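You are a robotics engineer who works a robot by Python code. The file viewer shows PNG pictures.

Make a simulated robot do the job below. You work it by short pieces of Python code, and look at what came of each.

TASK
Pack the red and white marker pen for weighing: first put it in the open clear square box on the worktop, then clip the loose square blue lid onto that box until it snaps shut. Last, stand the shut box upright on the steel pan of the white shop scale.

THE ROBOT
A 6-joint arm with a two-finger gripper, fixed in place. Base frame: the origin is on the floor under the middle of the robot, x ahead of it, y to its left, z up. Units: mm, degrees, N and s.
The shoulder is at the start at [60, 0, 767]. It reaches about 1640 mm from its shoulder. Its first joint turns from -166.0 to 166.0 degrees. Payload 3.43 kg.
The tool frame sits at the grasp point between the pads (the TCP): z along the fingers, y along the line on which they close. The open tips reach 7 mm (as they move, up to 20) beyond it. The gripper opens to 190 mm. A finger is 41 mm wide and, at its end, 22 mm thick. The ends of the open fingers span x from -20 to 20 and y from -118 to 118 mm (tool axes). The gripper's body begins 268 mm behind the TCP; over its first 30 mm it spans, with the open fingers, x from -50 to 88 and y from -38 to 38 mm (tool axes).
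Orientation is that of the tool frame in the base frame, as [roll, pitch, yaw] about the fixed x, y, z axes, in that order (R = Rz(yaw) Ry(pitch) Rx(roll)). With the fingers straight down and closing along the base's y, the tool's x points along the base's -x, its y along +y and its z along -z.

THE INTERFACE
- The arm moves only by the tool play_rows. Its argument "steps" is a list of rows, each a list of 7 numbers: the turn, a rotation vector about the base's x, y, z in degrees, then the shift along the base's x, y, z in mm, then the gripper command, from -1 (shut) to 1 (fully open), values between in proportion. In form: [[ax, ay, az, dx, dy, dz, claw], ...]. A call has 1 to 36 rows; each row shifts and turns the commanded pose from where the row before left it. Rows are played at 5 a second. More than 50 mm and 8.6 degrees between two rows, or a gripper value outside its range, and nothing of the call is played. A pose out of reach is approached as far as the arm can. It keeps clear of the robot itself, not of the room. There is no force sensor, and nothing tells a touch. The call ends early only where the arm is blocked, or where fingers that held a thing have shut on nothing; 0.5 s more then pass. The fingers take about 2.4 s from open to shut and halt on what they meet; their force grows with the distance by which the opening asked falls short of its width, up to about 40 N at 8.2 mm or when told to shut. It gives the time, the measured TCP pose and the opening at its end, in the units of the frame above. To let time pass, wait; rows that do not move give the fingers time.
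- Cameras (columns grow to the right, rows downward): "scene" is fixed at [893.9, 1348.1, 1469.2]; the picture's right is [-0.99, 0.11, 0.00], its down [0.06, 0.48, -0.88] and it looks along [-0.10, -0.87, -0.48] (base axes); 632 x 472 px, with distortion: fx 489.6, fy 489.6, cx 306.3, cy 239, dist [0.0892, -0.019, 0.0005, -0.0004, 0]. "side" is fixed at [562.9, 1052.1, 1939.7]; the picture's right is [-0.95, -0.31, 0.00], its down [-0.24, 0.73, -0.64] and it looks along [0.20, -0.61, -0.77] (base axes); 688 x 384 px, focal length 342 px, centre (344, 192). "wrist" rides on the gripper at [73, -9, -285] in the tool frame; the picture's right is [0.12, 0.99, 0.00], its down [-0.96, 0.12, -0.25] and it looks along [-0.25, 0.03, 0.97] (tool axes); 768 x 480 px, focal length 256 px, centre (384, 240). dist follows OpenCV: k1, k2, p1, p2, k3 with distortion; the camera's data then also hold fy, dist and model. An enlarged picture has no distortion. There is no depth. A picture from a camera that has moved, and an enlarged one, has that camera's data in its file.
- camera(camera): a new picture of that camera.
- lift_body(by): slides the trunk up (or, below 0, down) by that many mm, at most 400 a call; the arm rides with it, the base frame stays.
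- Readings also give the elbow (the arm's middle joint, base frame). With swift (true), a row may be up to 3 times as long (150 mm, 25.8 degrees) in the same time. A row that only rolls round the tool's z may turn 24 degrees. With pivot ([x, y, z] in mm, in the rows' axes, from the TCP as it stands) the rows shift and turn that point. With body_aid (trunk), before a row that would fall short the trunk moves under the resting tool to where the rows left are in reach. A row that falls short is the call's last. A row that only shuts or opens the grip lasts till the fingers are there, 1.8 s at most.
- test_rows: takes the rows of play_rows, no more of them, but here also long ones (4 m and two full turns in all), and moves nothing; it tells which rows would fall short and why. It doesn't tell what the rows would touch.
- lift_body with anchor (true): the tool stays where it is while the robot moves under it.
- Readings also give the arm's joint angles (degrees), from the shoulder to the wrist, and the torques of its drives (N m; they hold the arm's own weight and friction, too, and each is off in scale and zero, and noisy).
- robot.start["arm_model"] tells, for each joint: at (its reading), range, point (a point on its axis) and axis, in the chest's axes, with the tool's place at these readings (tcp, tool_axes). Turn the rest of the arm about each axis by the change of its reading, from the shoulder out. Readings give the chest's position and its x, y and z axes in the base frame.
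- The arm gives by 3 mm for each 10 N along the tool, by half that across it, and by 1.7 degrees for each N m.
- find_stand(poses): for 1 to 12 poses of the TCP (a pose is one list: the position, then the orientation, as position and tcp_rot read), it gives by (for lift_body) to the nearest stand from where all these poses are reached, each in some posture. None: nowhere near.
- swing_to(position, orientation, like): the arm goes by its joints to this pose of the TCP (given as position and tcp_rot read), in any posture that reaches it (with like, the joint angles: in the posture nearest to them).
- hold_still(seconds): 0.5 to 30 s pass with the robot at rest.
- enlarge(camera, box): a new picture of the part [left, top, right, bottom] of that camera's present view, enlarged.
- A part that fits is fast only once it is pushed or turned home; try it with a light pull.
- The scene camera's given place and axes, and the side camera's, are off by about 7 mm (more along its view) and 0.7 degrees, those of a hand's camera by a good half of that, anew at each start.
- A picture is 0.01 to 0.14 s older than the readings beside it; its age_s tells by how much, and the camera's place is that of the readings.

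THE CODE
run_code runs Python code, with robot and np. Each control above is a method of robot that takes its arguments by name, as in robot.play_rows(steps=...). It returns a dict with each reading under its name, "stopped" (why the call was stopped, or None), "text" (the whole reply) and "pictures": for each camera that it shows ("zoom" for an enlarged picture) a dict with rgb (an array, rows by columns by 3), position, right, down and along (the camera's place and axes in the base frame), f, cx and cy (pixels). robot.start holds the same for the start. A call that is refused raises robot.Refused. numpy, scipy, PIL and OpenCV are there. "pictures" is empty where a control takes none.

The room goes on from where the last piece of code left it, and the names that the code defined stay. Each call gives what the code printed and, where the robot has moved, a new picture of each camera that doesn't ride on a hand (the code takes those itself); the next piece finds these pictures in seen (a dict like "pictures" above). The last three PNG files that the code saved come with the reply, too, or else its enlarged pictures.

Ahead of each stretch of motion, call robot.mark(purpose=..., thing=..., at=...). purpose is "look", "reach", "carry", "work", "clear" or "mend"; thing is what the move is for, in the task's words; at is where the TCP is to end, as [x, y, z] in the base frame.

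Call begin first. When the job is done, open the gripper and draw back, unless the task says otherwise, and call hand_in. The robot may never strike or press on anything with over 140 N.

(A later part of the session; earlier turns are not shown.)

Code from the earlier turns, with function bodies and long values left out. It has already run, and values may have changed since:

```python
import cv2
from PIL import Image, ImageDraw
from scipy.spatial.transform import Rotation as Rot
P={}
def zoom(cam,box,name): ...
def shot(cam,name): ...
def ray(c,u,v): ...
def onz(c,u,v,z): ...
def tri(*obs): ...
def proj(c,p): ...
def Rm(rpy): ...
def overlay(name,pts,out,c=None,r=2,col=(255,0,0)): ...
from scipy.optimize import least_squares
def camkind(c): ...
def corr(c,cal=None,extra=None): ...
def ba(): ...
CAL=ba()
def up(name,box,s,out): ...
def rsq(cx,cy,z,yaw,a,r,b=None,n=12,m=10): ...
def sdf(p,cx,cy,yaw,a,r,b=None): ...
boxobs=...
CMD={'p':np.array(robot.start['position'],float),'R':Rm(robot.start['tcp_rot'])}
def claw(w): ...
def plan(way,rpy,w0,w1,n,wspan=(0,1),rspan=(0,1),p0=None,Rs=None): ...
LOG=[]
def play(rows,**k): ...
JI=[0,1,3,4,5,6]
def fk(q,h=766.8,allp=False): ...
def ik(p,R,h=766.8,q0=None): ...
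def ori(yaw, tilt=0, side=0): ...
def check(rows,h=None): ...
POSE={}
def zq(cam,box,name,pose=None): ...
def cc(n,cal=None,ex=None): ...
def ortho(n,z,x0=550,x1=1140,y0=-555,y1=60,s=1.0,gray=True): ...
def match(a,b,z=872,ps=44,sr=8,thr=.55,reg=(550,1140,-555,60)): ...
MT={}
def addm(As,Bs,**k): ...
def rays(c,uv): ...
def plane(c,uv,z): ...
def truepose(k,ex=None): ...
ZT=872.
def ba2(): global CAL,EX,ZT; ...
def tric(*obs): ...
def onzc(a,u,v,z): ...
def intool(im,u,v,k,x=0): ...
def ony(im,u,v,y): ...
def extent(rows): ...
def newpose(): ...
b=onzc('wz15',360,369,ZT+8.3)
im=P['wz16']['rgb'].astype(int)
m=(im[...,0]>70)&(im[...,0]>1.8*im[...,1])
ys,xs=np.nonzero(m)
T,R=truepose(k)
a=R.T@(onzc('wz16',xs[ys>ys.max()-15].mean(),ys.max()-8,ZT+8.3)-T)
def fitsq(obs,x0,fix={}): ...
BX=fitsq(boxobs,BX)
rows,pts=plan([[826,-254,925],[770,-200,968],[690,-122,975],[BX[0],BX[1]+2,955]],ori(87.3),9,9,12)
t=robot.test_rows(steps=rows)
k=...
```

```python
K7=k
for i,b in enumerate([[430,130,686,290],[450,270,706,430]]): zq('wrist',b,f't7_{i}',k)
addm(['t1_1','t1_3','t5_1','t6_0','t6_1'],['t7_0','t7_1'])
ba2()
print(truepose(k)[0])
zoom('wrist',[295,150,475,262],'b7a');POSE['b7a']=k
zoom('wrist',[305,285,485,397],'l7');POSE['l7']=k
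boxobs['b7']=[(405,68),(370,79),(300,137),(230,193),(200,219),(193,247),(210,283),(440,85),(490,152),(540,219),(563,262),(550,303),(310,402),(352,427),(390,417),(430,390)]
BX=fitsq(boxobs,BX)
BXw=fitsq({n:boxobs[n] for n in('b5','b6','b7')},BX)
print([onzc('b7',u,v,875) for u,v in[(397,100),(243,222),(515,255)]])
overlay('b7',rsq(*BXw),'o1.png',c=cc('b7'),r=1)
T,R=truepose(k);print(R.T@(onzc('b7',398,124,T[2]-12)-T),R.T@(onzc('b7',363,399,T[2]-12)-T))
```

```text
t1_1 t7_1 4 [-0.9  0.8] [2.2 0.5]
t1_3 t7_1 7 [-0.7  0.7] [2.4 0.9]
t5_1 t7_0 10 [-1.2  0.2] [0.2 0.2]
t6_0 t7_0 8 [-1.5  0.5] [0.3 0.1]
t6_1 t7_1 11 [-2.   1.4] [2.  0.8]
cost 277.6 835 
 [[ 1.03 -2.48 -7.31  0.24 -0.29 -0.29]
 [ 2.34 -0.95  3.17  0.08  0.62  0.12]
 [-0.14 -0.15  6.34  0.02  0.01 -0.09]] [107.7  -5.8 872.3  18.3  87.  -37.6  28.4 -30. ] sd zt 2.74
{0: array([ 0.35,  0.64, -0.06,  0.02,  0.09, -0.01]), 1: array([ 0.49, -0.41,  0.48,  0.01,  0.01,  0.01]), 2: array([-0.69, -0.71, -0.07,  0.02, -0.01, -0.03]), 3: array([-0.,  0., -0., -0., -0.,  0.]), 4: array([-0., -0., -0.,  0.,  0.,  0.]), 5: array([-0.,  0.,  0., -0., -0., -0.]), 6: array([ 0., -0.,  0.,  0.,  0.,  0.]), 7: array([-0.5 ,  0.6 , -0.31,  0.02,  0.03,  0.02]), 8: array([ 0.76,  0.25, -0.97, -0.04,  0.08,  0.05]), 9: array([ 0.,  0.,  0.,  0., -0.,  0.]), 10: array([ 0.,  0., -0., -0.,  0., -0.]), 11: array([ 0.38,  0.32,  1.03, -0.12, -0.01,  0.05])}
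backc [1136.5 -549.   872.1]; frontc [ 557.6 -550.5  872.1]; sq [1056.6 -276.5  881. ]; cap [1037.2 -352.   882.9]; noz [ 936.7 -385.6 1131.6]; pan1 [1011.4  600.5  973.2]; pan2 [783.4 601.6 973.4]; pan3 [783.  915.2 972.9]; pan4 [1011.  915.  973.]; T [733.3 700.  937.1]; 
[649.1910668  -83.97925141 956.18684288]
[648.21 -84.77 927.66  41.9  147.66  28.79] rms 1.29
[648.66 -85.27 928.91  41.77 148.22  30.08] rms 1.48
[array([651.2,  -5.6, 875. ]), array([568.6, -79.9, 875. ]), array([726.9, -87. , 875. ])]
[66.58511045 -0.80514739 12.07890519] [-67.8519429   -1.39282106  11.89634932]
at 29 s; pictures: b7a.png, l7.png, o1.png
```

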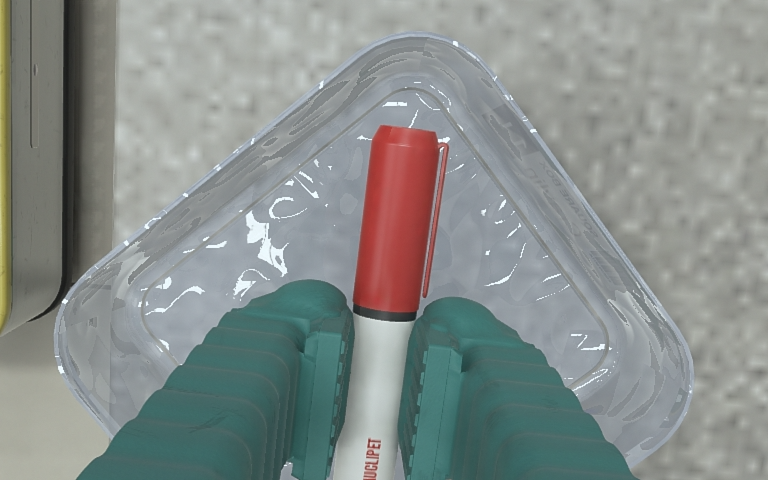

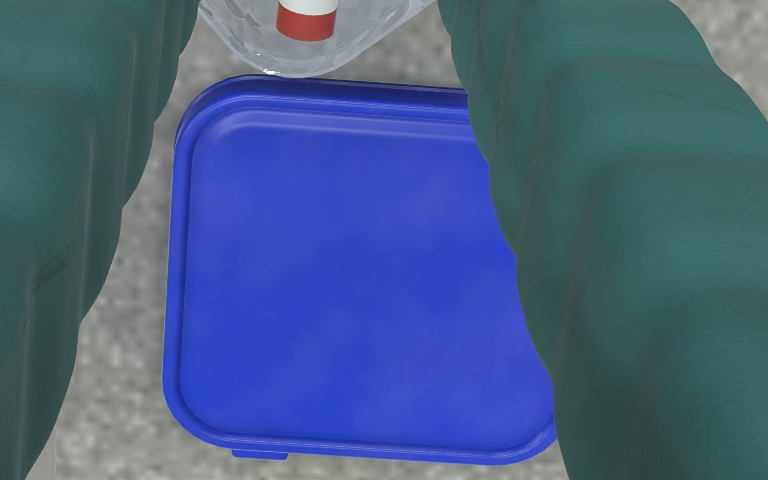

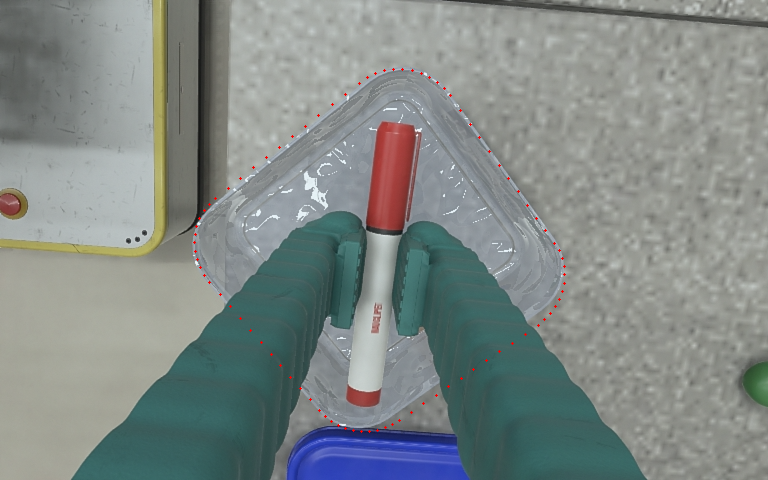

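```python
def fitr(obs,x0,fix={},show=False):
    rs=[ray(cc(im),u,v) for im,pts in obs.items() for u,v in pts]
    O=np.array([r[0] for r in rs]);D=np.array([r[1] for r in rs])
    def res(x):
        p=O+D*((x[2]-O[:,2])/D[:,2])[:,None]
        return np.r_[sdf(p,x[0],x[1],x[3],x[4],x[5],x[6])*np.abs(D[:,2]),[(x[k]-v)*100 for k,v in fix.items()]]
    s=least_squares(res,x0,loss='soft_l1',f_scale=.5)
    print(s.x.round(2),'rms',np.sqrt(np.mean(s.fun**2)).round(2))
    if show: print(s.fun.round(1))
    return s.x
BX=fitr(boxobs,[*BX[:6],148]);BXw=fitr({n:boxobs[n] for n in('b5','b6','b7')},BX,show=True)
# lid silhouettes
def bluemask(n):
    im=P[n]['rgb'].astype(np.float32);return im[...,2]-.5*(im[...,0]+im[...,1])
def lidcontour(n,step=6):
    b=bluemask(n);im=P[n]['rgb'].astype(int)
    m=(b>.22*np.maximum(im[...,2],60)+8).astype(np.uint8)
    teal=((im[...,1]-im[...,0]>18)&(im[...,2]-im[...,1]<12)).astype(np.uint8);teal=cv2.dilate(cv2.morphologyEx(teal,cv2.MORPH_OPEN,np.ones((3,3))),np.ones((15,15)))
    cs,_=cv2.findContours(m,cv2.RETR_EXTERNAL,cv2.CHAIN_APPROX_NONE);c=max(cs,key=cv2.contourArea)[:,0]
    H,W=m.shape;c=c[(c[:,0]>2)&(c[:,0]<W-3)&(c[:,1]>2)&(c[:,1]<H-3)];c=c[teal[c[:,1],c[:,0]]==0]
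    return c[::step]+.5
def fitlid(ims,x0,zb=None):
    O=[];D=[]
    for n in ims:
        o,d=rays(cc(n),lidcontour(n));d/=np.linalg.norm(d,axis=1)[:,None];D.append(d);O.append(np.tile(o,(len(d),1)))
    O=np.concatenate(O);D=np.concatenate(D)
    def res(x):
        cx,cy,zt,yaw,a,r,b,fl=x
        pt=O+D*((zt-O[:,2])/D[:,2])[:,None];pb=O+D*((ZT+.5-O[:,2])/D[:,2])[:,None]
        return np.minimum(sdf(pt,cx,cy,yaw,a,r,b),sdf(pb,cx,cy,yaw,a,r,b)-fl)*np.abs(D[:,2])
    s=least_squares(res,x0,loss='cauchy',f_scale=.4);print(s.x.round(2),np.median(np.abs(s.fun)).round(2),len(O));return s.x
LD=fitlid(['wz6','l5','l6','l7','wz3','wz16'],[678,-276,886,1,150,30,150,1])
overlay('l6',np.r_[rsq(*LD[:7]),rsq(LD[0],LD[1],ZT+.5,LD[3],LD[4]+2*LD[7],LD[5]+LD[7],LD[6]+2*LD[7])],'o1.png',c=cc('l6'),r=1)
overlay('b1',np.r_[rsq(*LD[:7]),rsq(LD[0],LD[1],ZT+.5,LD[3],LD[4]+2*LD[7],LD[5]+LD[7],LD[6]+2*LD[7]),rsq(*BXw)],'o2.png',c=cc('b1'),r=1)
overlay('b7a',rsq(*BXw),'o3.png',c=cc('b7a'),r=1)
```

```text
[647.62 -84.32 927.66  42.16 149.79  25.44 141.67] rms 0.49
[647.62 -84.43 928.37  42.19 149.74  25.61 141.59] rms 0.43
[-0.3  0.2  0.5  0.3  0.6 -0.1 -0.1  0.9 -0.1  0.4  0.3  0.4  0.  -0.4
  0.9 -0.   0.2 -0.3 -0.   0.3 -0.3 -0.9 -0.7 -0.4  0.3 -0.3 -0.2  0.3
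 -0.7 -0.2  0.2]
[ 6.7918e+02 -2.8012e+02  8.9002e+02  2.0000e-01  1.5331e+02  2.7720e+01
  1.4625e+02  1.7000e+00] 0.31 904
at 29 s; pictures: o1.png, o2.png, o3.png
```

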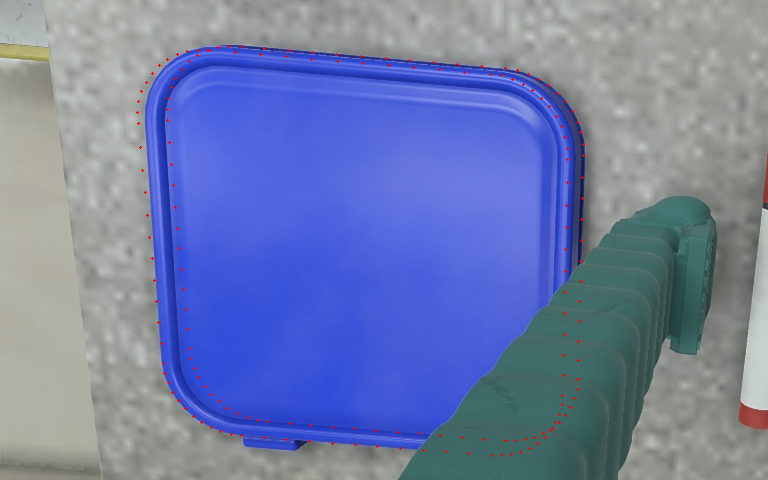

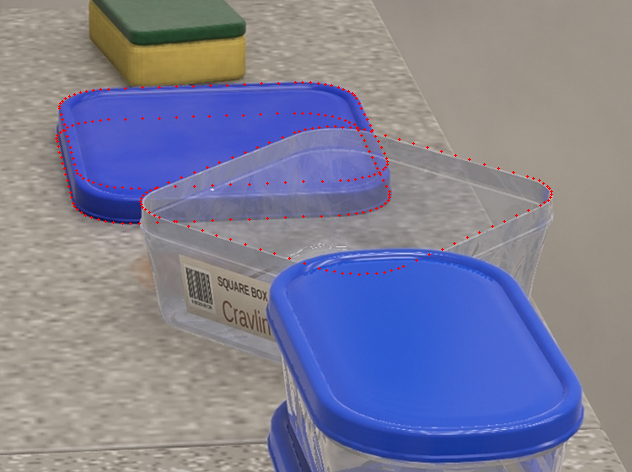

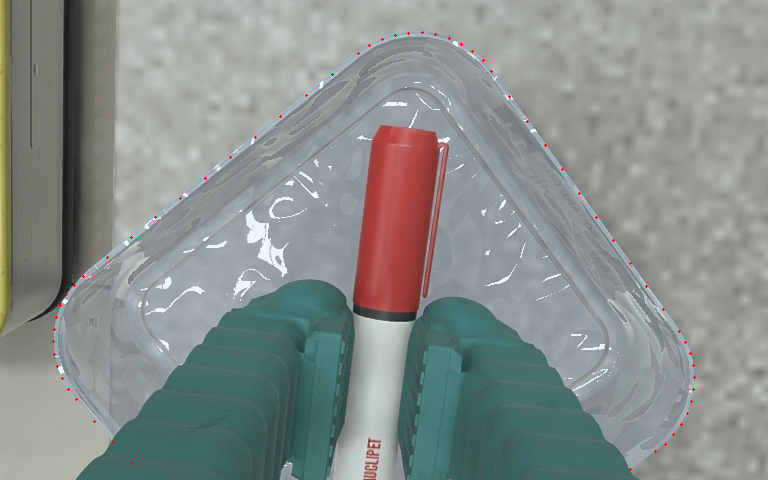

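```python
rows,pts=plan([[648.0,-83.2,895.0]],ori(85.6),9,9,6,rspan=(0,.6))
play(rows)
k=newpose();zoom('wrist',[270,155,500,299],'b8');POSE['b8']=k
zoom('side',[362,125,452,176],'s11')
```

```text
max step 13.3 0.6
time_s: 30.7
position: [647.7, -84.5, 896.3]
tcp_rot: [179.7, 0.0, 85.5]
width: 15.0
joint angles: [8.2, 7.1, 0.0, 115.6, 0.0, 57.0, 86.3]
joint torques: [-1.83, -30.98, -1.32, -18.17, 0.09, 0.7, -0.16]
elbow: [193.4, -21.1, 1548.1]
joints allow a turn about the tool's z of: [80.0, -260.0]
trunk travel left (down, up): [-227.0, 13.0]
chest position: [0.4, 0.4, 851.3]
chest axes: [[1.0, 0.0, 0.0], [0.0, 1.0, -0.0001], [0.0, 0.0001, 1.0]]
stopped None cmd [648.  -83.2 895. ]
at 31 s; pictures: scene, side, b8.png, s11.png
```

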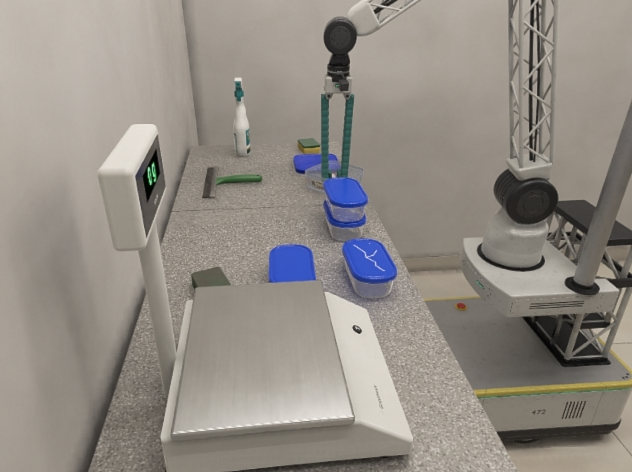

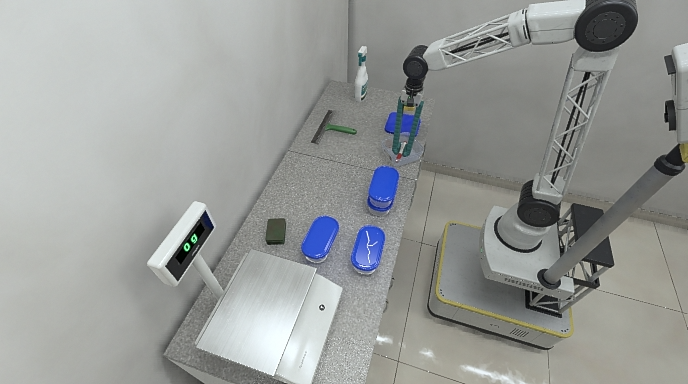

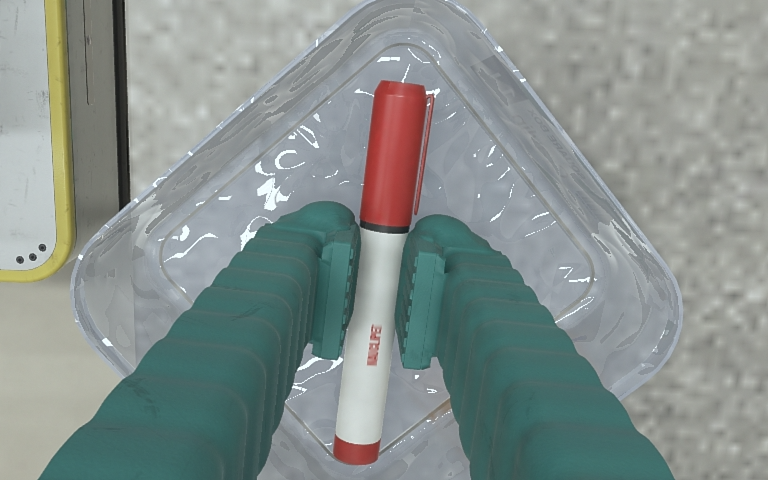

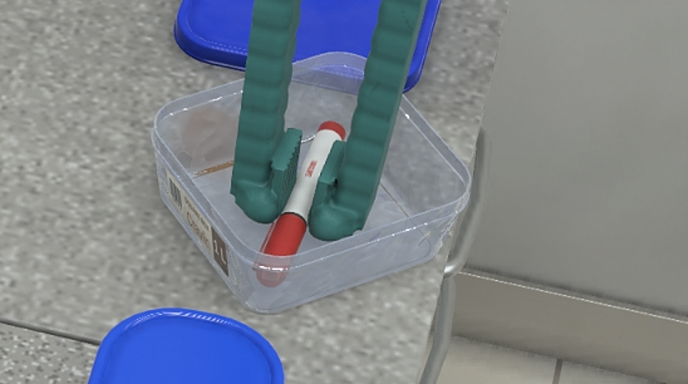

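```python
robot.mark(purpose='clear',thing='red and white marker pen',at=[648,-84,958])
play([[0,0,0,0,0,0,claw(29)],[0,0,0,0,0,12,claw(29)],[0,0,0,0,0,25,claw(29)],[0,0,0,0,-2,26,claw(29)]])
robot.mark(purpose='reach',thing='square blue lid',at=[679,-280,886])
rows,pts=plan([[658,-150,966],[674,-245,955],[679.2,-280,922]],ori(90.2),29,180,11,wspan=(0,.9))
t=robot.test_rows(steps=rows);print(t['text'])
play(rows)
k=newpose();shot('wrist','w9');POSE['w9']=k
zoom('wrist',[255,150,515,312],'l9');POSE['l9']=k
zoom('scene',[270,130,370,205],'s12')
```

```text
time_s: 32.4
position: [646.6, -86.6, 959.8]
tcp_rot: [-180.0, 0.0, 85.7]
width: 28.8
joint angles: [8.4, 5.1, 0.0, 110.3, 0.0, 64.6, 86.0]
joint torques: [-2.86, -30.05, -1.12, -20.61, -0.13, 0.18, -0.06]
elbow: [167.3, -17.6, 1555.6]
joints allow a turn about the tool's z of: [80.0, -250.0]
trunk travel left (down, up): [-227.0, 13.0]
chest position: [0.4, 0.3, 851.1]
chest axes: [[1.0, 0.0, 0.0], [0.0, 1.0, 0.0], [0.0, 0.0, 1.0]]
stopped None cmd [648.  -85.2 958. ]
max step 27.6 0.5
every row is in reach
time_s: 35.1
position: [678.7, -280.6, 923.7]
tcp_rot: [-179.8, 0.1, 89.9]
width: 179.3
joint angles: [24.3, 12.8, 0.0, 104.4, -0.1, 62.9, 65.8]
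joint torques: [-2.62, -40.94, -1.38, -19.98, -0.11, 0.13, -0.11]
elbow: [245.2, -83.5, 1531.3]
joints allow a turn about the tool's z of: [100.0, -230.0]
trunk travel left (down, up): [-227.0, 13.0]
chest position: [0.4, 0.2, 851.2]
chest axes: [[1.0, 0.0, 0.0], [0.0, 1.0, 0.0], [0.0, 0.0, 1.0]]
stopped None cmd [ 679.2 -280.   922. ]
at 35 s; pictures: scene, side, w9.png, l9.png, s12.png
```

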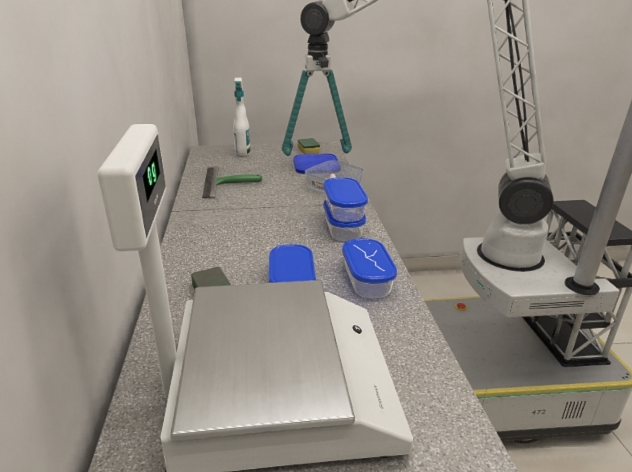

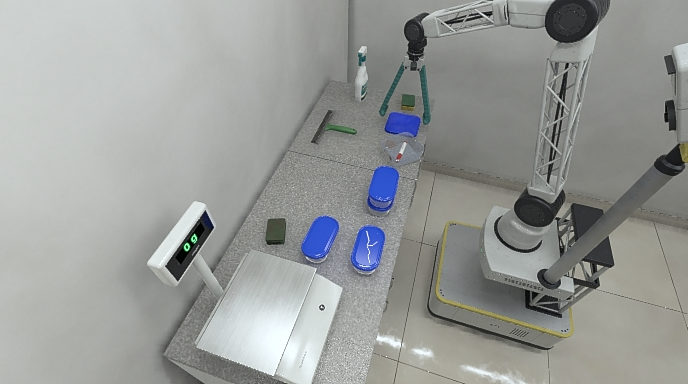

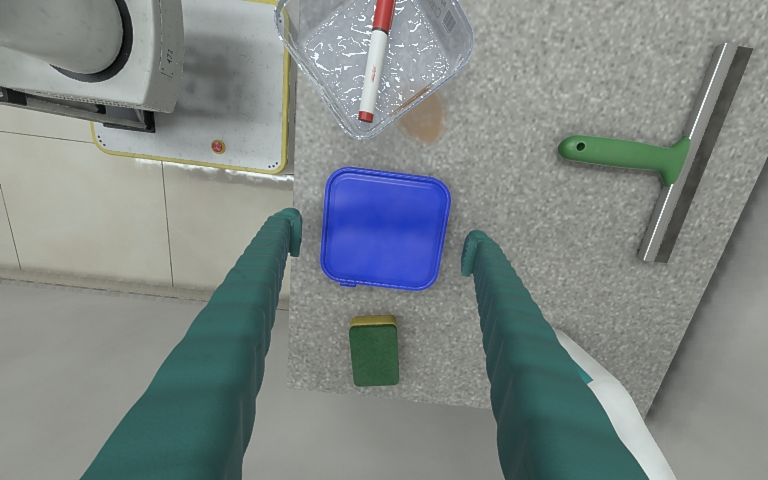

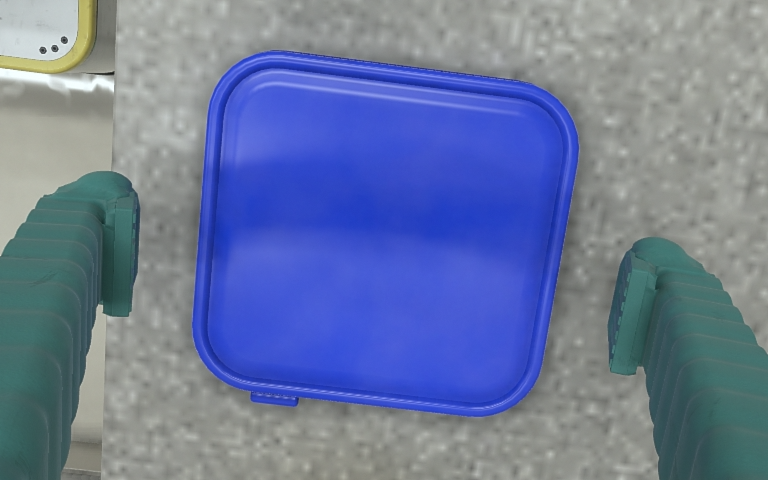

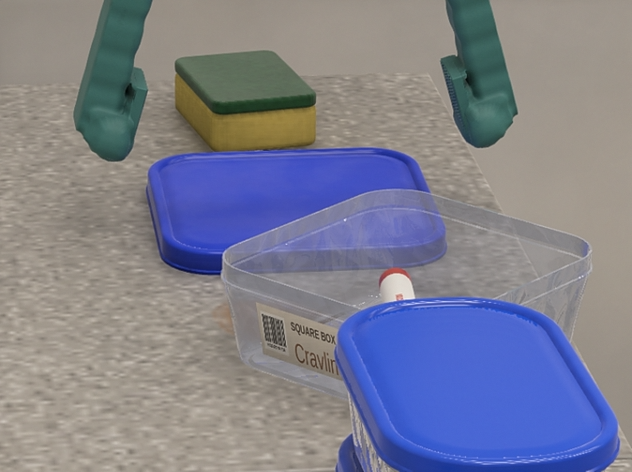

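```python
K9=k
for i,b in enumerate([[450,0,706,160],[450,150,706,310]]): zq('wrist',b,f't9_{i}',k)
zoom('wrist',[255,0,495,150],'b9');POSE['b9']=k
addm(['t5_1','t6_0','t6_1','t7_0','t7_1'],['t9_0','t9_1','l9'])
def prune():
    for key,(ua,ub) in list(MT.items()):
        e=np.linalg.norm(plane(cc(key[0]),ua,ZT)-plane(cc(key[1]),ub,ZT),axis=1);g=e<(1.2 if key[0] in POSE else 2)
        if g.sum()==0: del MT[key]
        else: MT[key]=(ua[g],ub[g])
import io,contextlib
def baq():
    with contextlib.redirect_stdout(io.StringIO()): ba2()
baq();prune();baq();print(CAL.round(2),ZT)
print(truepose(k)[0],Rot.from_matrix(truepose(k)[1]).as_euler('xyz',degrees=True))
np.set_printoptions(suppress=True)
LD=fitlid(['wz6','l5','l6','l7','wz3','wz16','l9'],LD)
LD=fitlid(['wz6','l5','l6','l7','l9'],[679,-280,886,0,154,28,146,1.5])
overlay('l9',np.r_[rsq(*LD[:7])],'o1.png',c=cc('l9'),r=1)
BXw=fitr({n:boxobs[n] for n in('b5','b6','b7')},BX)
overlay('b9',rsq(*BXw),'o2.png',c=cc('b9'),r=1)
```

```text
t5_1 t9_0 4 [-1.7  0.1] [0.  0.1]
t6_0 t9_0 7 [-1.6  0.1] [0.  0.1]
t6_1 t9_1 6 [-1.  -0.1] [1.9 0.1]
t7_0 t9_0 10 [-1.7  0.1] [0.1 0.2]
t7_1 t9_1 9 [-1.8  0.1] [0.1 0.5]
[[ 0.68 -2.23 -8.48  0.24 -0.27 -0.28]
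 [ 1.91 -0.87  2.18  0.07  0.63  0.12]
 [-0.4  -0.22  6.3   0.03  0.07 -0.07]] 872.0219864486488
[ 680.16091449 -280.83796719  923.59178338] [-1.79840891e+02  5.72239251e-02  8.99439144e+01]
[ 678.83 -279.96  889.06    0.09  154.     27.89  146.79    1.65] 0.24 1114
[ 678.8  -280.02  888.99   -0.    154.14   27.96  146.74    1.74] 0.2 972
[647.23 -83.84 928.15  42.15 149.76  25.81 141.64] rms 0.48
at 35 s; pictures: b9.png, o1.png, o2.png
```

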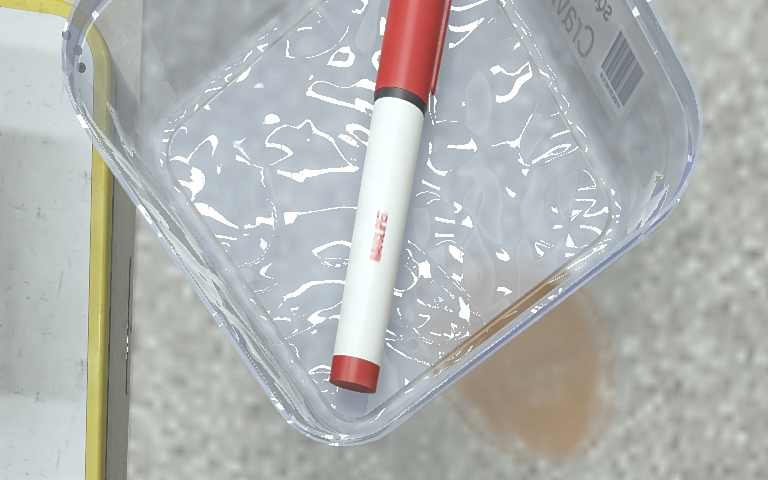

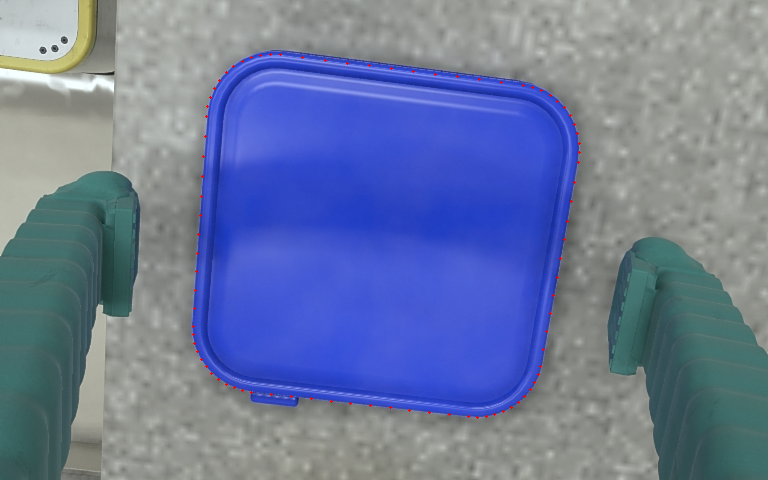

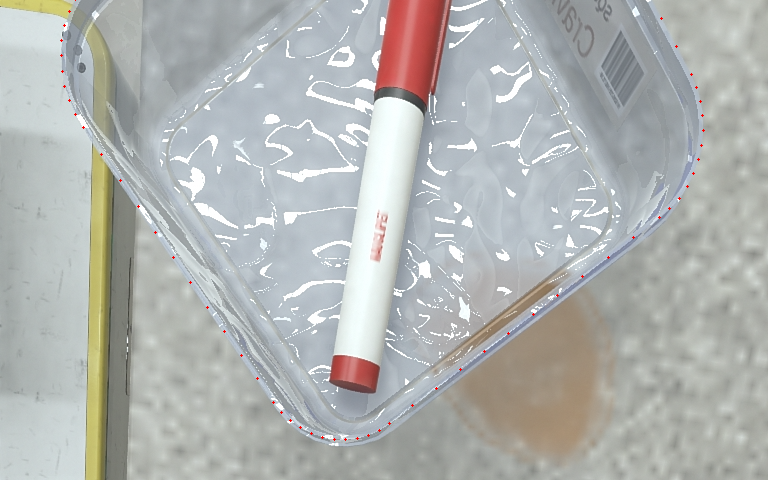

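```python
rows,pts=plan([[678.8,-279.7,884.8]],ori(90.2),180,170,5)
play(rows)
k=newpose();zoom('wrist',[255,145,515,307],'l10');POSE['l10']=k
def lidpose(n,z,x0):
    o,D=rays(cc(n),lidcontour(n,3));D/=np.linalg.norm(D,axis=1)[:,None]
    def res(x):
        pt=o+D*((x[3]-o[2])/D[:,2])[:,None];pb=o+D*((x[3]-16.5-o[2])/D[:,2])[:,None]
        return np.minimum(sdf(pt,x[0],x[1],x[2],*LD[4:7]),sdf(pb,x[0],x[1],x[2],*LD[4:7])-LD[7])
    s=least_squares(res,[*x0,z],loss='soft_l1');s=least_squares(res,s.x,loss='cauchy',f_scale=.4);print('lid x,y,yaw,z',s.x.round(2),np.median(np.abs(s.fun)).round(2));return s.x
x=lidpose('l10',889,[679,-280,0]);T,R=truepose(k);off=R.T@(np.array([x[0],x[1],x[3]])-T);print('in tool',off)
if np.abs(off[:2]).max()<3:
    play([[0,0,0,0,0,0,claw(147)]])
    k=newpose();zoom('wrist',[255,145,515,307],'l11');POSE['l11']=k
    x=lidpose('l11',889,[679,-280,0]);T,R=truepose(k);print('in tool',R.T@(np.array([x[0],x[1],x[3]])-T))
zoom('scene',[270,130,370,205],'s12')
```

```text
max step 10.1 0.0
time_s: 36.7
position: [677.4, -279.6, 885.5]
tcp_rot: [-179.7, 0.1, 89.9]
width: 171.6
joint angles: [24.3, 14.1, 0.0, 107.2, -0.2, 58.9, 65.8]
joint torques: [-2.59, -41.92, -1.4, -19.28, -0.08, 0.21, -0.14]
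elbow: [260.3, -89.6, 1524.5]
joints allow a turn about the tool's z of: [100.0, -230.0]
trunk travel left (down, up): [-227.0, 13.0]
chest position: [0.4, 0.2, 851.2]
chest axes: [[1.0, 0.0, 0.0], [0.0, 1.0, 0.0], [0.0, 0.0, 1.0]]
stopped None cmd [ 678.8 -279.7  884.8]
lid x,y,yaw,z [ 680.13 -279.77    0.05  888.72] 0.15
in tool [-0.16854433  2.70962476 -3.23057155]
time_s: 37.6
position: [677.5, -279.7, 885.7]
tcp_rot: [-179.5, 0.1, 90.0]
width: 157.8
joint angles: [24.3, 14.1, 0.0, 107.1, -0.3, 59.0, 65.9]
joint torques: [-2.98, -41.58, -1.85, -19.41, -0.23, 0.31, -0.03]
elbow: [259.8, -90.3, 1522.3]
joints allow a turn about the tool's z of: [100.0, -230.0]
trunk travel left (down, up): [-227.0, 13.0]
chest position: [0.4, 0.2, 851.2]
chest axes: [[1.0, 0.0, -0.0001], [0.0, 1.0, 0.0], [0.0001, 0.0, 1.0]]
stopped None cmd [ 678.8 -279.7  884.8]
lid x,y,yaw,z [ 678.66 -279.87    0.05  889.27] 0.16
in tool [-0.17963208  1.13255052 -3.58230981]
at 38 s; pictures: scene, side, l10.png, l11.png, s12.png
```

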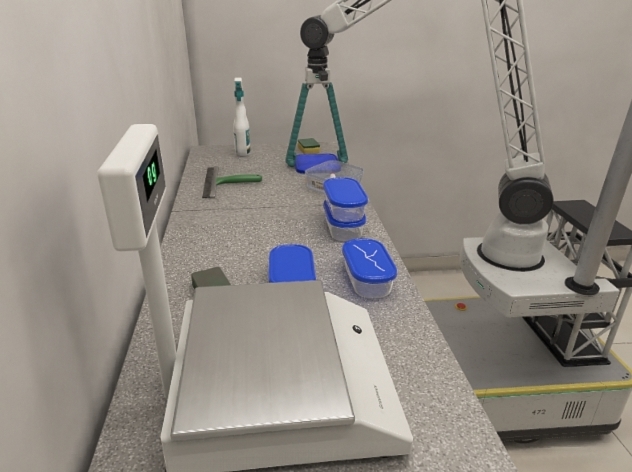

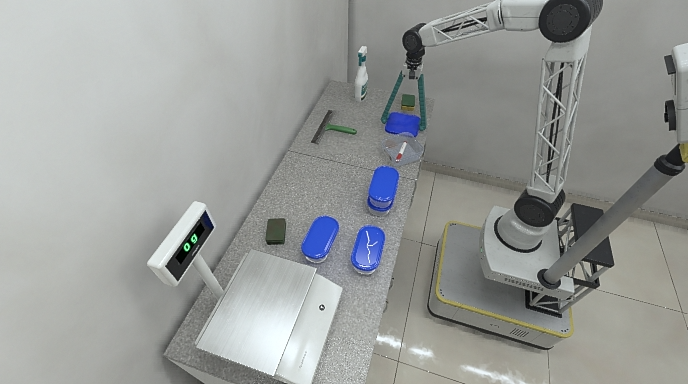

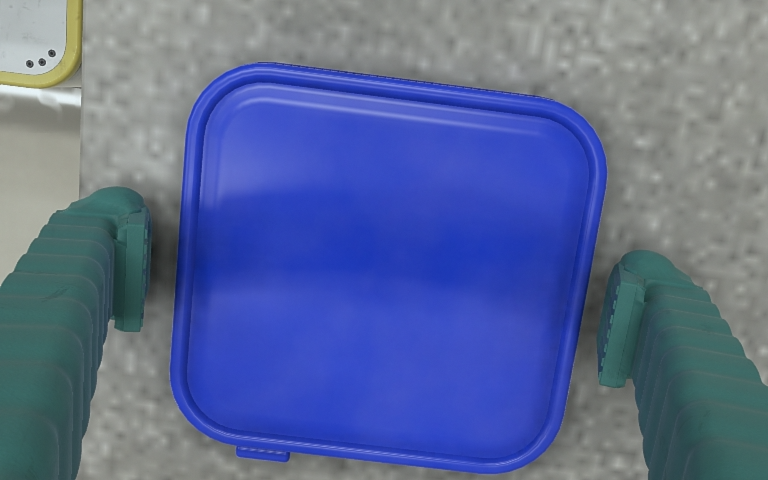

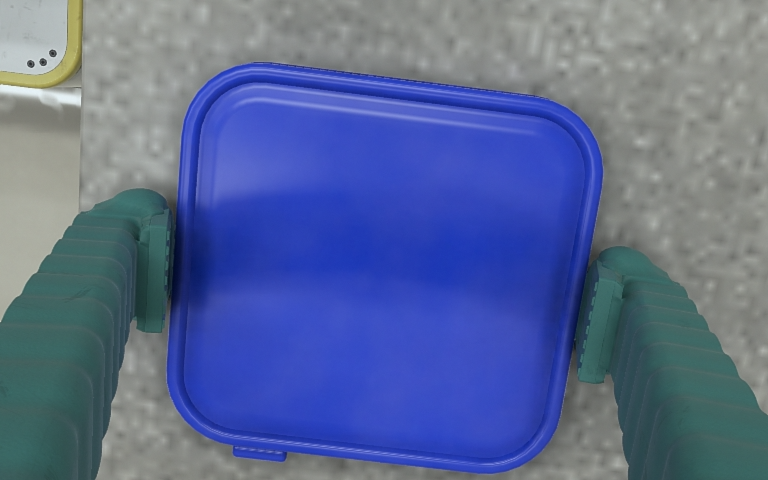

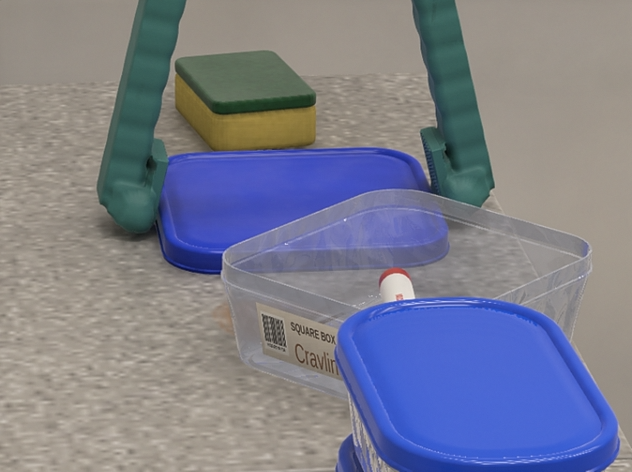

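```python
K11=k
for i,b in enumerate([[470,0,726,160],[470,150,726,310]]): zq('wrist',b,f't11_{i}',k)
zq('wrist',[245,0,485,150],'b11',k)
zq('side',[362,130,442,175],'b2n');zq('scene',[285,142,375,209],'b1n')
addm(['t9_0','t9_1','t7_0'],['t11_0','t11_1']);baq();prune();baq()
print(truepose(k)[0],Rot.from_matrix(truepose(k)[1]).as_euler('xyz',degrees=True))
boxobs2={'b9':[(63,40),(75,110),(150,222),(240,358),(290,422),(345,445),(400,421),(480,363),(560,302),(650,230),(695,175),(702,120),(680,55),(655,15)]}
B2=fitr(boxobs2,BXw,fix={2:BXw[2],4:BXw[4],5:BXw[5],6:BXw[6]},show=True)
def orth_ov(n,z,shapes,cx,cy,h=105,s=.25):
    im=np.ascontiguousarray(ortho(n,z,cx-h,cx+h,cy-h,cy+h,s))
    for sh,col in shapes:
        for p in sh: cv2.circle(im,(int(round((p[0]-cx+h)/s)),int(round((p[1]-cy+h)/s))),1,col,-1)
    return im
for i,n in enumerate(['b9','b11','b2n']):
    Image.fromarray(orth_ov(n,B2[2],[(rsq(*B2),(255,0,0))],647,-84)).save(f'o{i+1}.png')
```

```text
t9_0 t11_0 6 [1.  0.2] [0. 0.]
t9_1 t11_1 9 [1.2 0.1] [0.1 0. ]
t7_0 t11_0 6 [1.  0.2] [0. 0.]
[ 676.70641176 -279.79245854  885.58502704] [-179.47721285    0.06407413   89.99020863]
[647.99 -85.24 928.15  42.02 149.76  25.81 141.64] rms 0.37
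[ 0.3 -0.5 -0.6  0.2 -0.5  0.2 -0.   0.6  0.4 -0.4 -0.4 -0.5  0.2 -0.5
 -0.  -0.   0.   0. ]
at 38 s; pictures: o1.png, o2.png, o3.png
```

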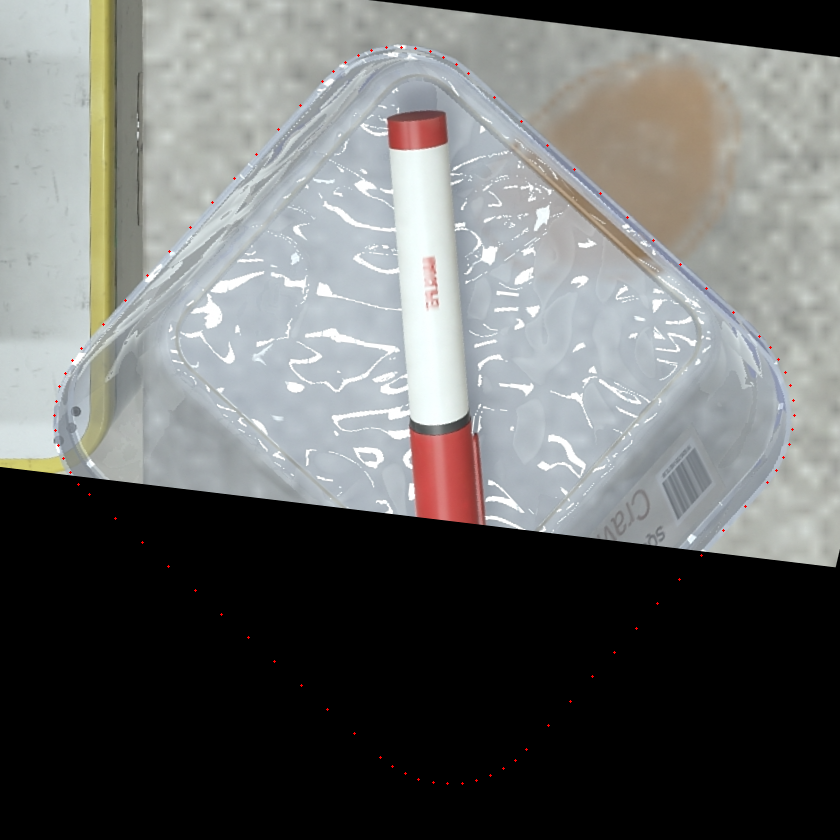

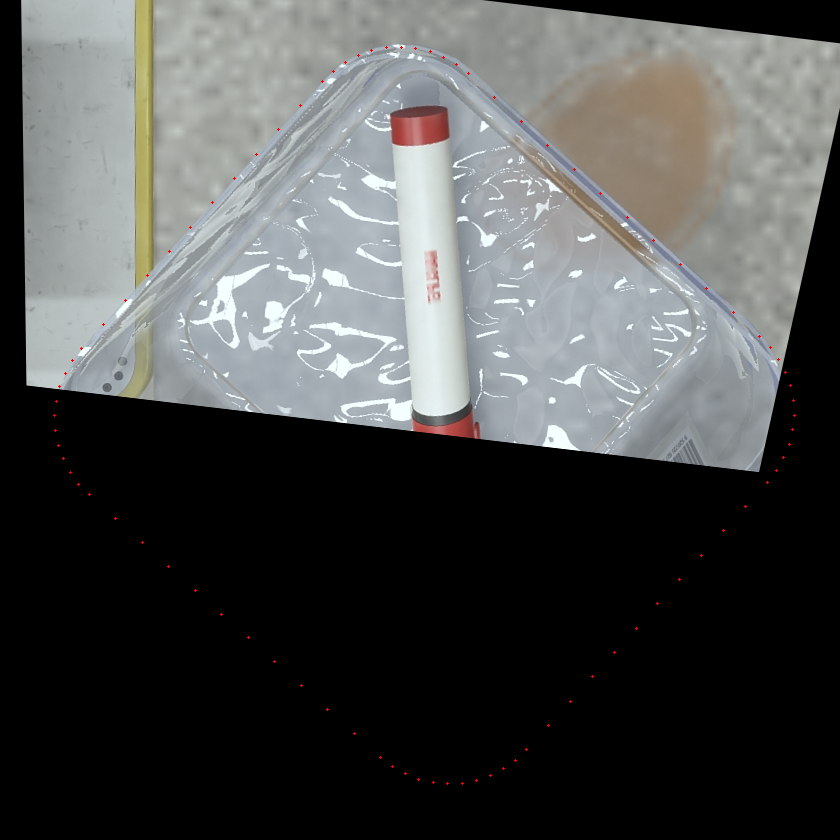

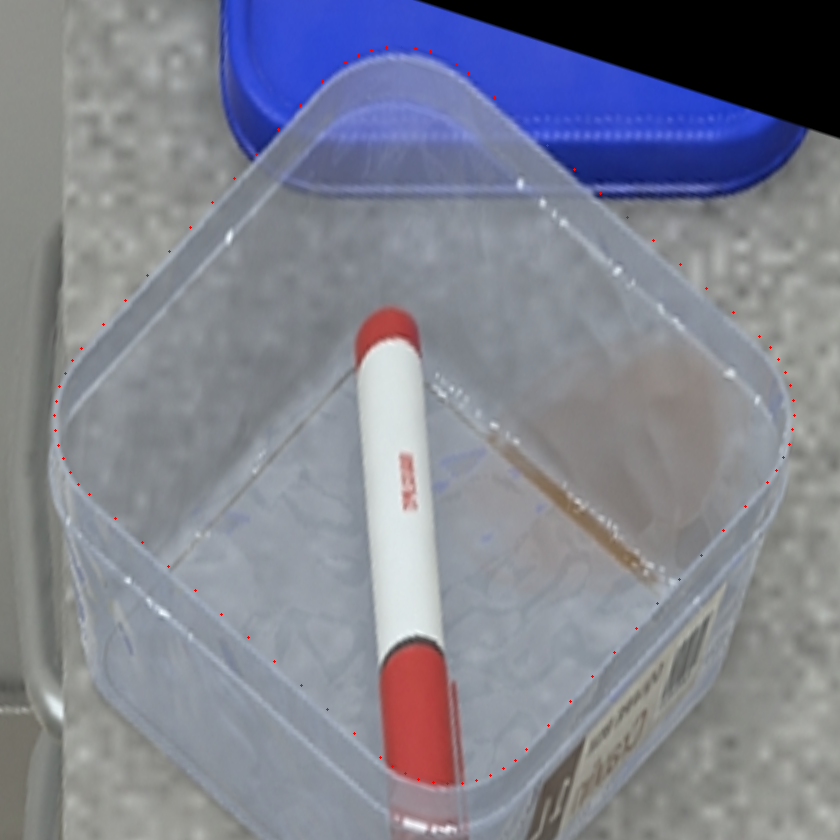

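```python
def shift(a,b,box):
    A=P[a]['rgb'].mean(2)[box[1]:box[3],box[0]:box[2]].astype(np.float32);B=P[b]['rgb'].mean(2)[box[1]:box[3],box[0]:box[2]].astype(np.float32)
    return np.round(cv2.phaseCorrelate(A,B,cv2.createHanningWindow(A.shape[::-1],cv2.CV_32F))[0],2)
print('label shift px',shift('b1','b1n',(180,255,265,330)),shift('b2','b2n',(185,150,260,280)))
BC=np.array([647.4,-84.1]);BYAW=42.1
robot.mark(purpose='carry',thing='square blue lid',at=[647,-84.5,934])
rows,pts=plan([[678,-277,925],[674,-250,962],[658,-150,970],[647,-86,955],[646.8,-84.6,949]],ori(132.2),147,147,14,rspan=(.25,.9))
t=robot.test_rows(steps=rows);print(t['text']);print(pts.round())
play(rows)
k=newpose();K12=k;shot('wrist','w12');POSE['w12']=k
zoom('wrist',[255,145,515,307],'l12');POSE['l12']=k
zoom('scene',[285,135,385,210],'s12')
```

```text
label shift px [0.01 0.48] [0.52 0.54]
max step 27.5 5.7
every row is in reach
[[ 679. -280.  885.]
 [ 679. -280.  893.]
 [ 679. -279.  906.]
 [ 678. -277.  922.]
 [ 677. -271.  942.]
 [ 675. -254.  960.]
 [ 672. -235.  965.]
 [ 668. -210.  967.]
 [ 663. -183.  969.]
 [ 659. -157.  970.]
 [ 655. -133.  969.]
 [ 651. -110.  966.]
 [ 648.  -94.  961.]
 [ 647.  -86.  956.]
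 [ 647.  -85.  949.]]
time_s: 40.8
position: [647.7, -84.4, 949.5]
tcp_rot: [-180.0, 0.0, 131.9]
width: 157.8
joint angles: [8.2, 5.3, 0.0, 111.3, 0.0, 63.3, 39.8]
joint torques: [-2.18, -32.41, -1.27, -20.37, -0.04, 0.22, -0.12]
elbow: [171.1, -17.7, 1551.5]
joints allow a turn about the tool's z of: [130.0, -210.0]
trunk travel left (down, up): [-227.0, 13.0]
chest position: [0.5, 0.3, 851.2]
chest axes: [[1.0, 0.0, -0.0001], [0.0, 1.0, 0.0], [0.0001, 0.0, 1.0]]
stopped None cmd [646.8 -84.6 949. ]
at 41 s; pictures: scene, side, w12.png, l12.png, s12.png
```

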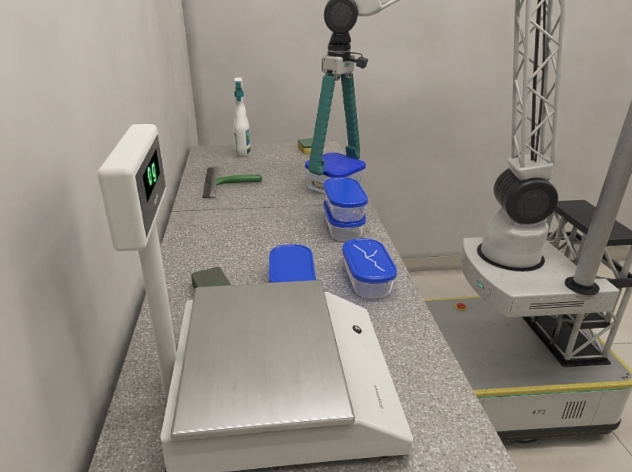

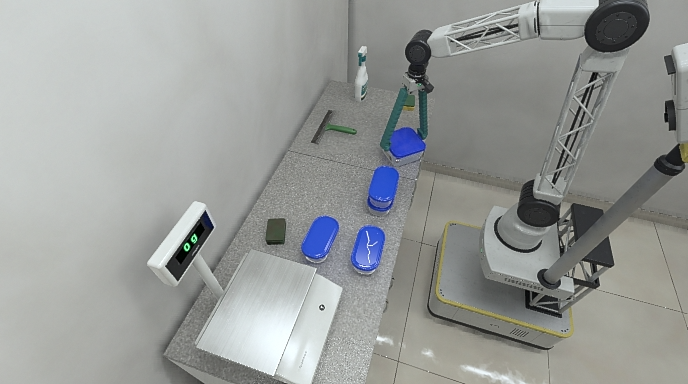

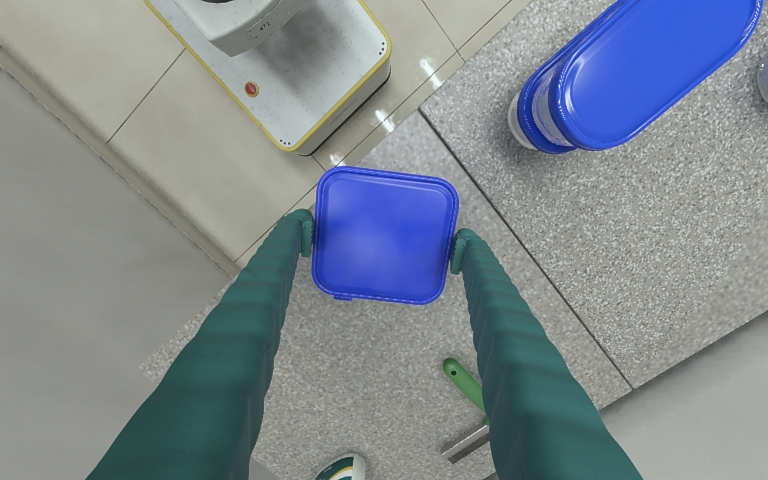

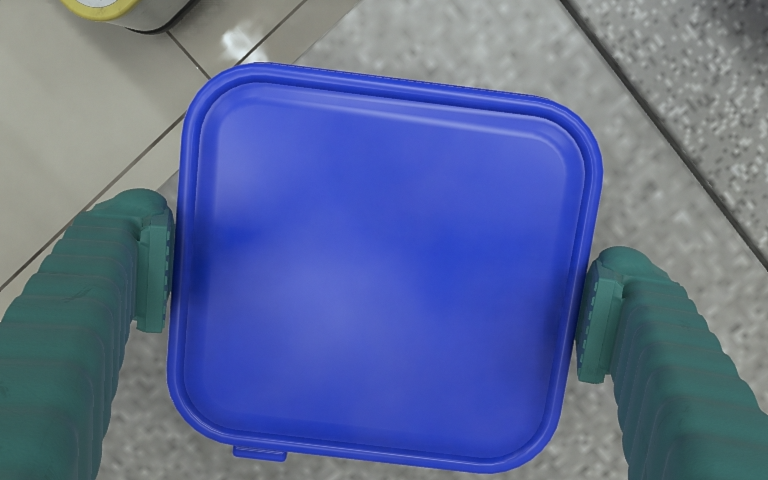

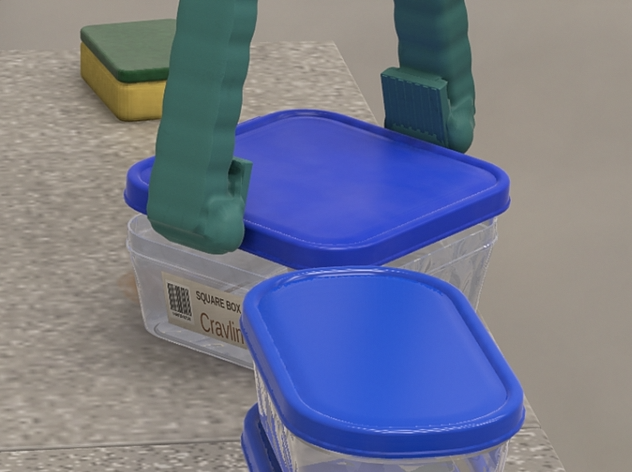

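```python
for i,b in enumerate([[255,290,511,450],[430,200,686,360]]): zq('wrist',b,f't12_{i}',k)
addm(['t9_0','t9_1','t7_0','t7_1','t6_0'],['t12_0','t12_1']);baq();prune();baq()
print(truepose(k)[0],Rot.from_matrix(truepose(k)[1]).as_euler('xyz',degrees=True))
x=lidpose('l12',953,[647,-84,42]);T,R=truepose(k);print('in tool',R.T@(np.array([x[0],x[1],x[3]])-T))
BXw=fitr({n:boxobs[n] for n in('b5','b6','b7')},BX)
zq('side',[362,120,452,171],'s13');zq('scene',[295,145,375,205],'s14')
def lidshape(x): return np.r_[rsq(x[0],x[1],x[3],x[2],*LD[4:7]),rsq(x[0],x[1],x[3]-16.5,x[2],LD[4]+2*LD[7],LD[5]+LD[7],LD[6]+2*LD[7])]
overlay('s13',np.r_[lidshape(x),rsq(*BXw)],'o1.png',c=cc('s13'),r=1)
overlay('s14',np.r_[lidshape(x),rsq(*BXw)],'o2.png',c=cc('s14'),r=1)
```

```text
t9_1 t12_0 9 [-0.4  0.2] [0. 0.]
t7_1 t12_0 7 [-0.2  0.2] [0.3 0. ]
[648.13250597 -84.57775677 949.53232501] [-179.97956042   -0.02400341  131.89290434]
lid x,y,yaw,z [645.65 -84.44  41.92 952.01] 0.16
in tool [ 1.75824979 -1.7590851  -2.47498408]
[647.27 -83.91 928.08  42.15 149.73  25.82 141.61] rms 0.48
at 41 s; pictures: o1.png, o2.png
```

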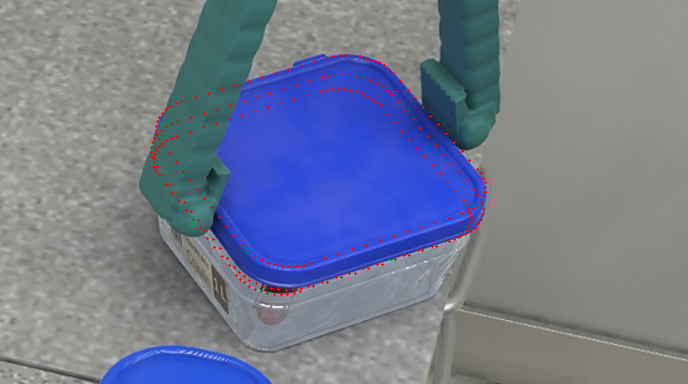

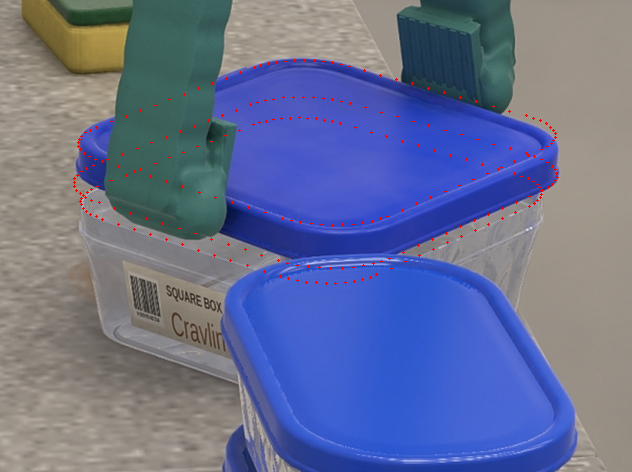

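```python
zq('wrist',[255,145,515,307],'l12b',k)
for kk in sorted(set(POSE.values())):
    ns=[n for n in POSE if POSE[n]==kk];u={}
    for n in ns: u.setdefault(tuple(P[n]['position']),[]).append(n)
    if len(u)>1: print(kk,{tuple(map(float,a)):b for a,b in u.items()})
x=lidpose('l12b',953,[647,-84,42])
Image.fromarray(P['s14']['rgb']).save('o2.png');Image.fromarray(P['s13']['rgb']).save('o1.png')
def lidfix(ns,x0):
    O=[];D=[]
    for n in ns:
        c=lidcontour(n,3)
        if n in('s14',): c=c[c[:,1]<250]
        o,d=rays(cc(n),c);d/=np.linalg.norm(d,axis=1)[:,None];D.append(d);O.append(np.tile(o,(len(d),1)))
    O=np.concatenate(O);D=np.concatenate(D)
    def res(x):
        r=[]
        for f in np.linspace(0,1,6):
            p=O+D*((x[3]-16.5*f-O[:,2])/D[:,2])[:,None];r.append(sdf(p,x[0],x[1],x[2],*LD[4:7])-LD[7]*f)
        return np.min(r,0)
    s=least_squares(res,x0,loss='cauchy',f_scale=1.);print('fixed cams',s.x.round(2),np.median(np.abs(s.fun)).round(2));return s.x
lidfix(['s13','s14'],x)
fitr({n:boxobs[n] for n in('b1','b2')},BXw,fix={4:BXw[4],5:BXw[5],6:BXw[6]})
```

```text
lid x,y,yaw,z [645.65 -84.45  41.92 952.02] 0.16
fixed cams [645.   -85.26  42.3  952.22] 0.61
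[647.85 -83.12 927.9   41.9  149.73  25.82 141.61] rms 0.28
at 41 s; pictures: o2.png, o1.png
```

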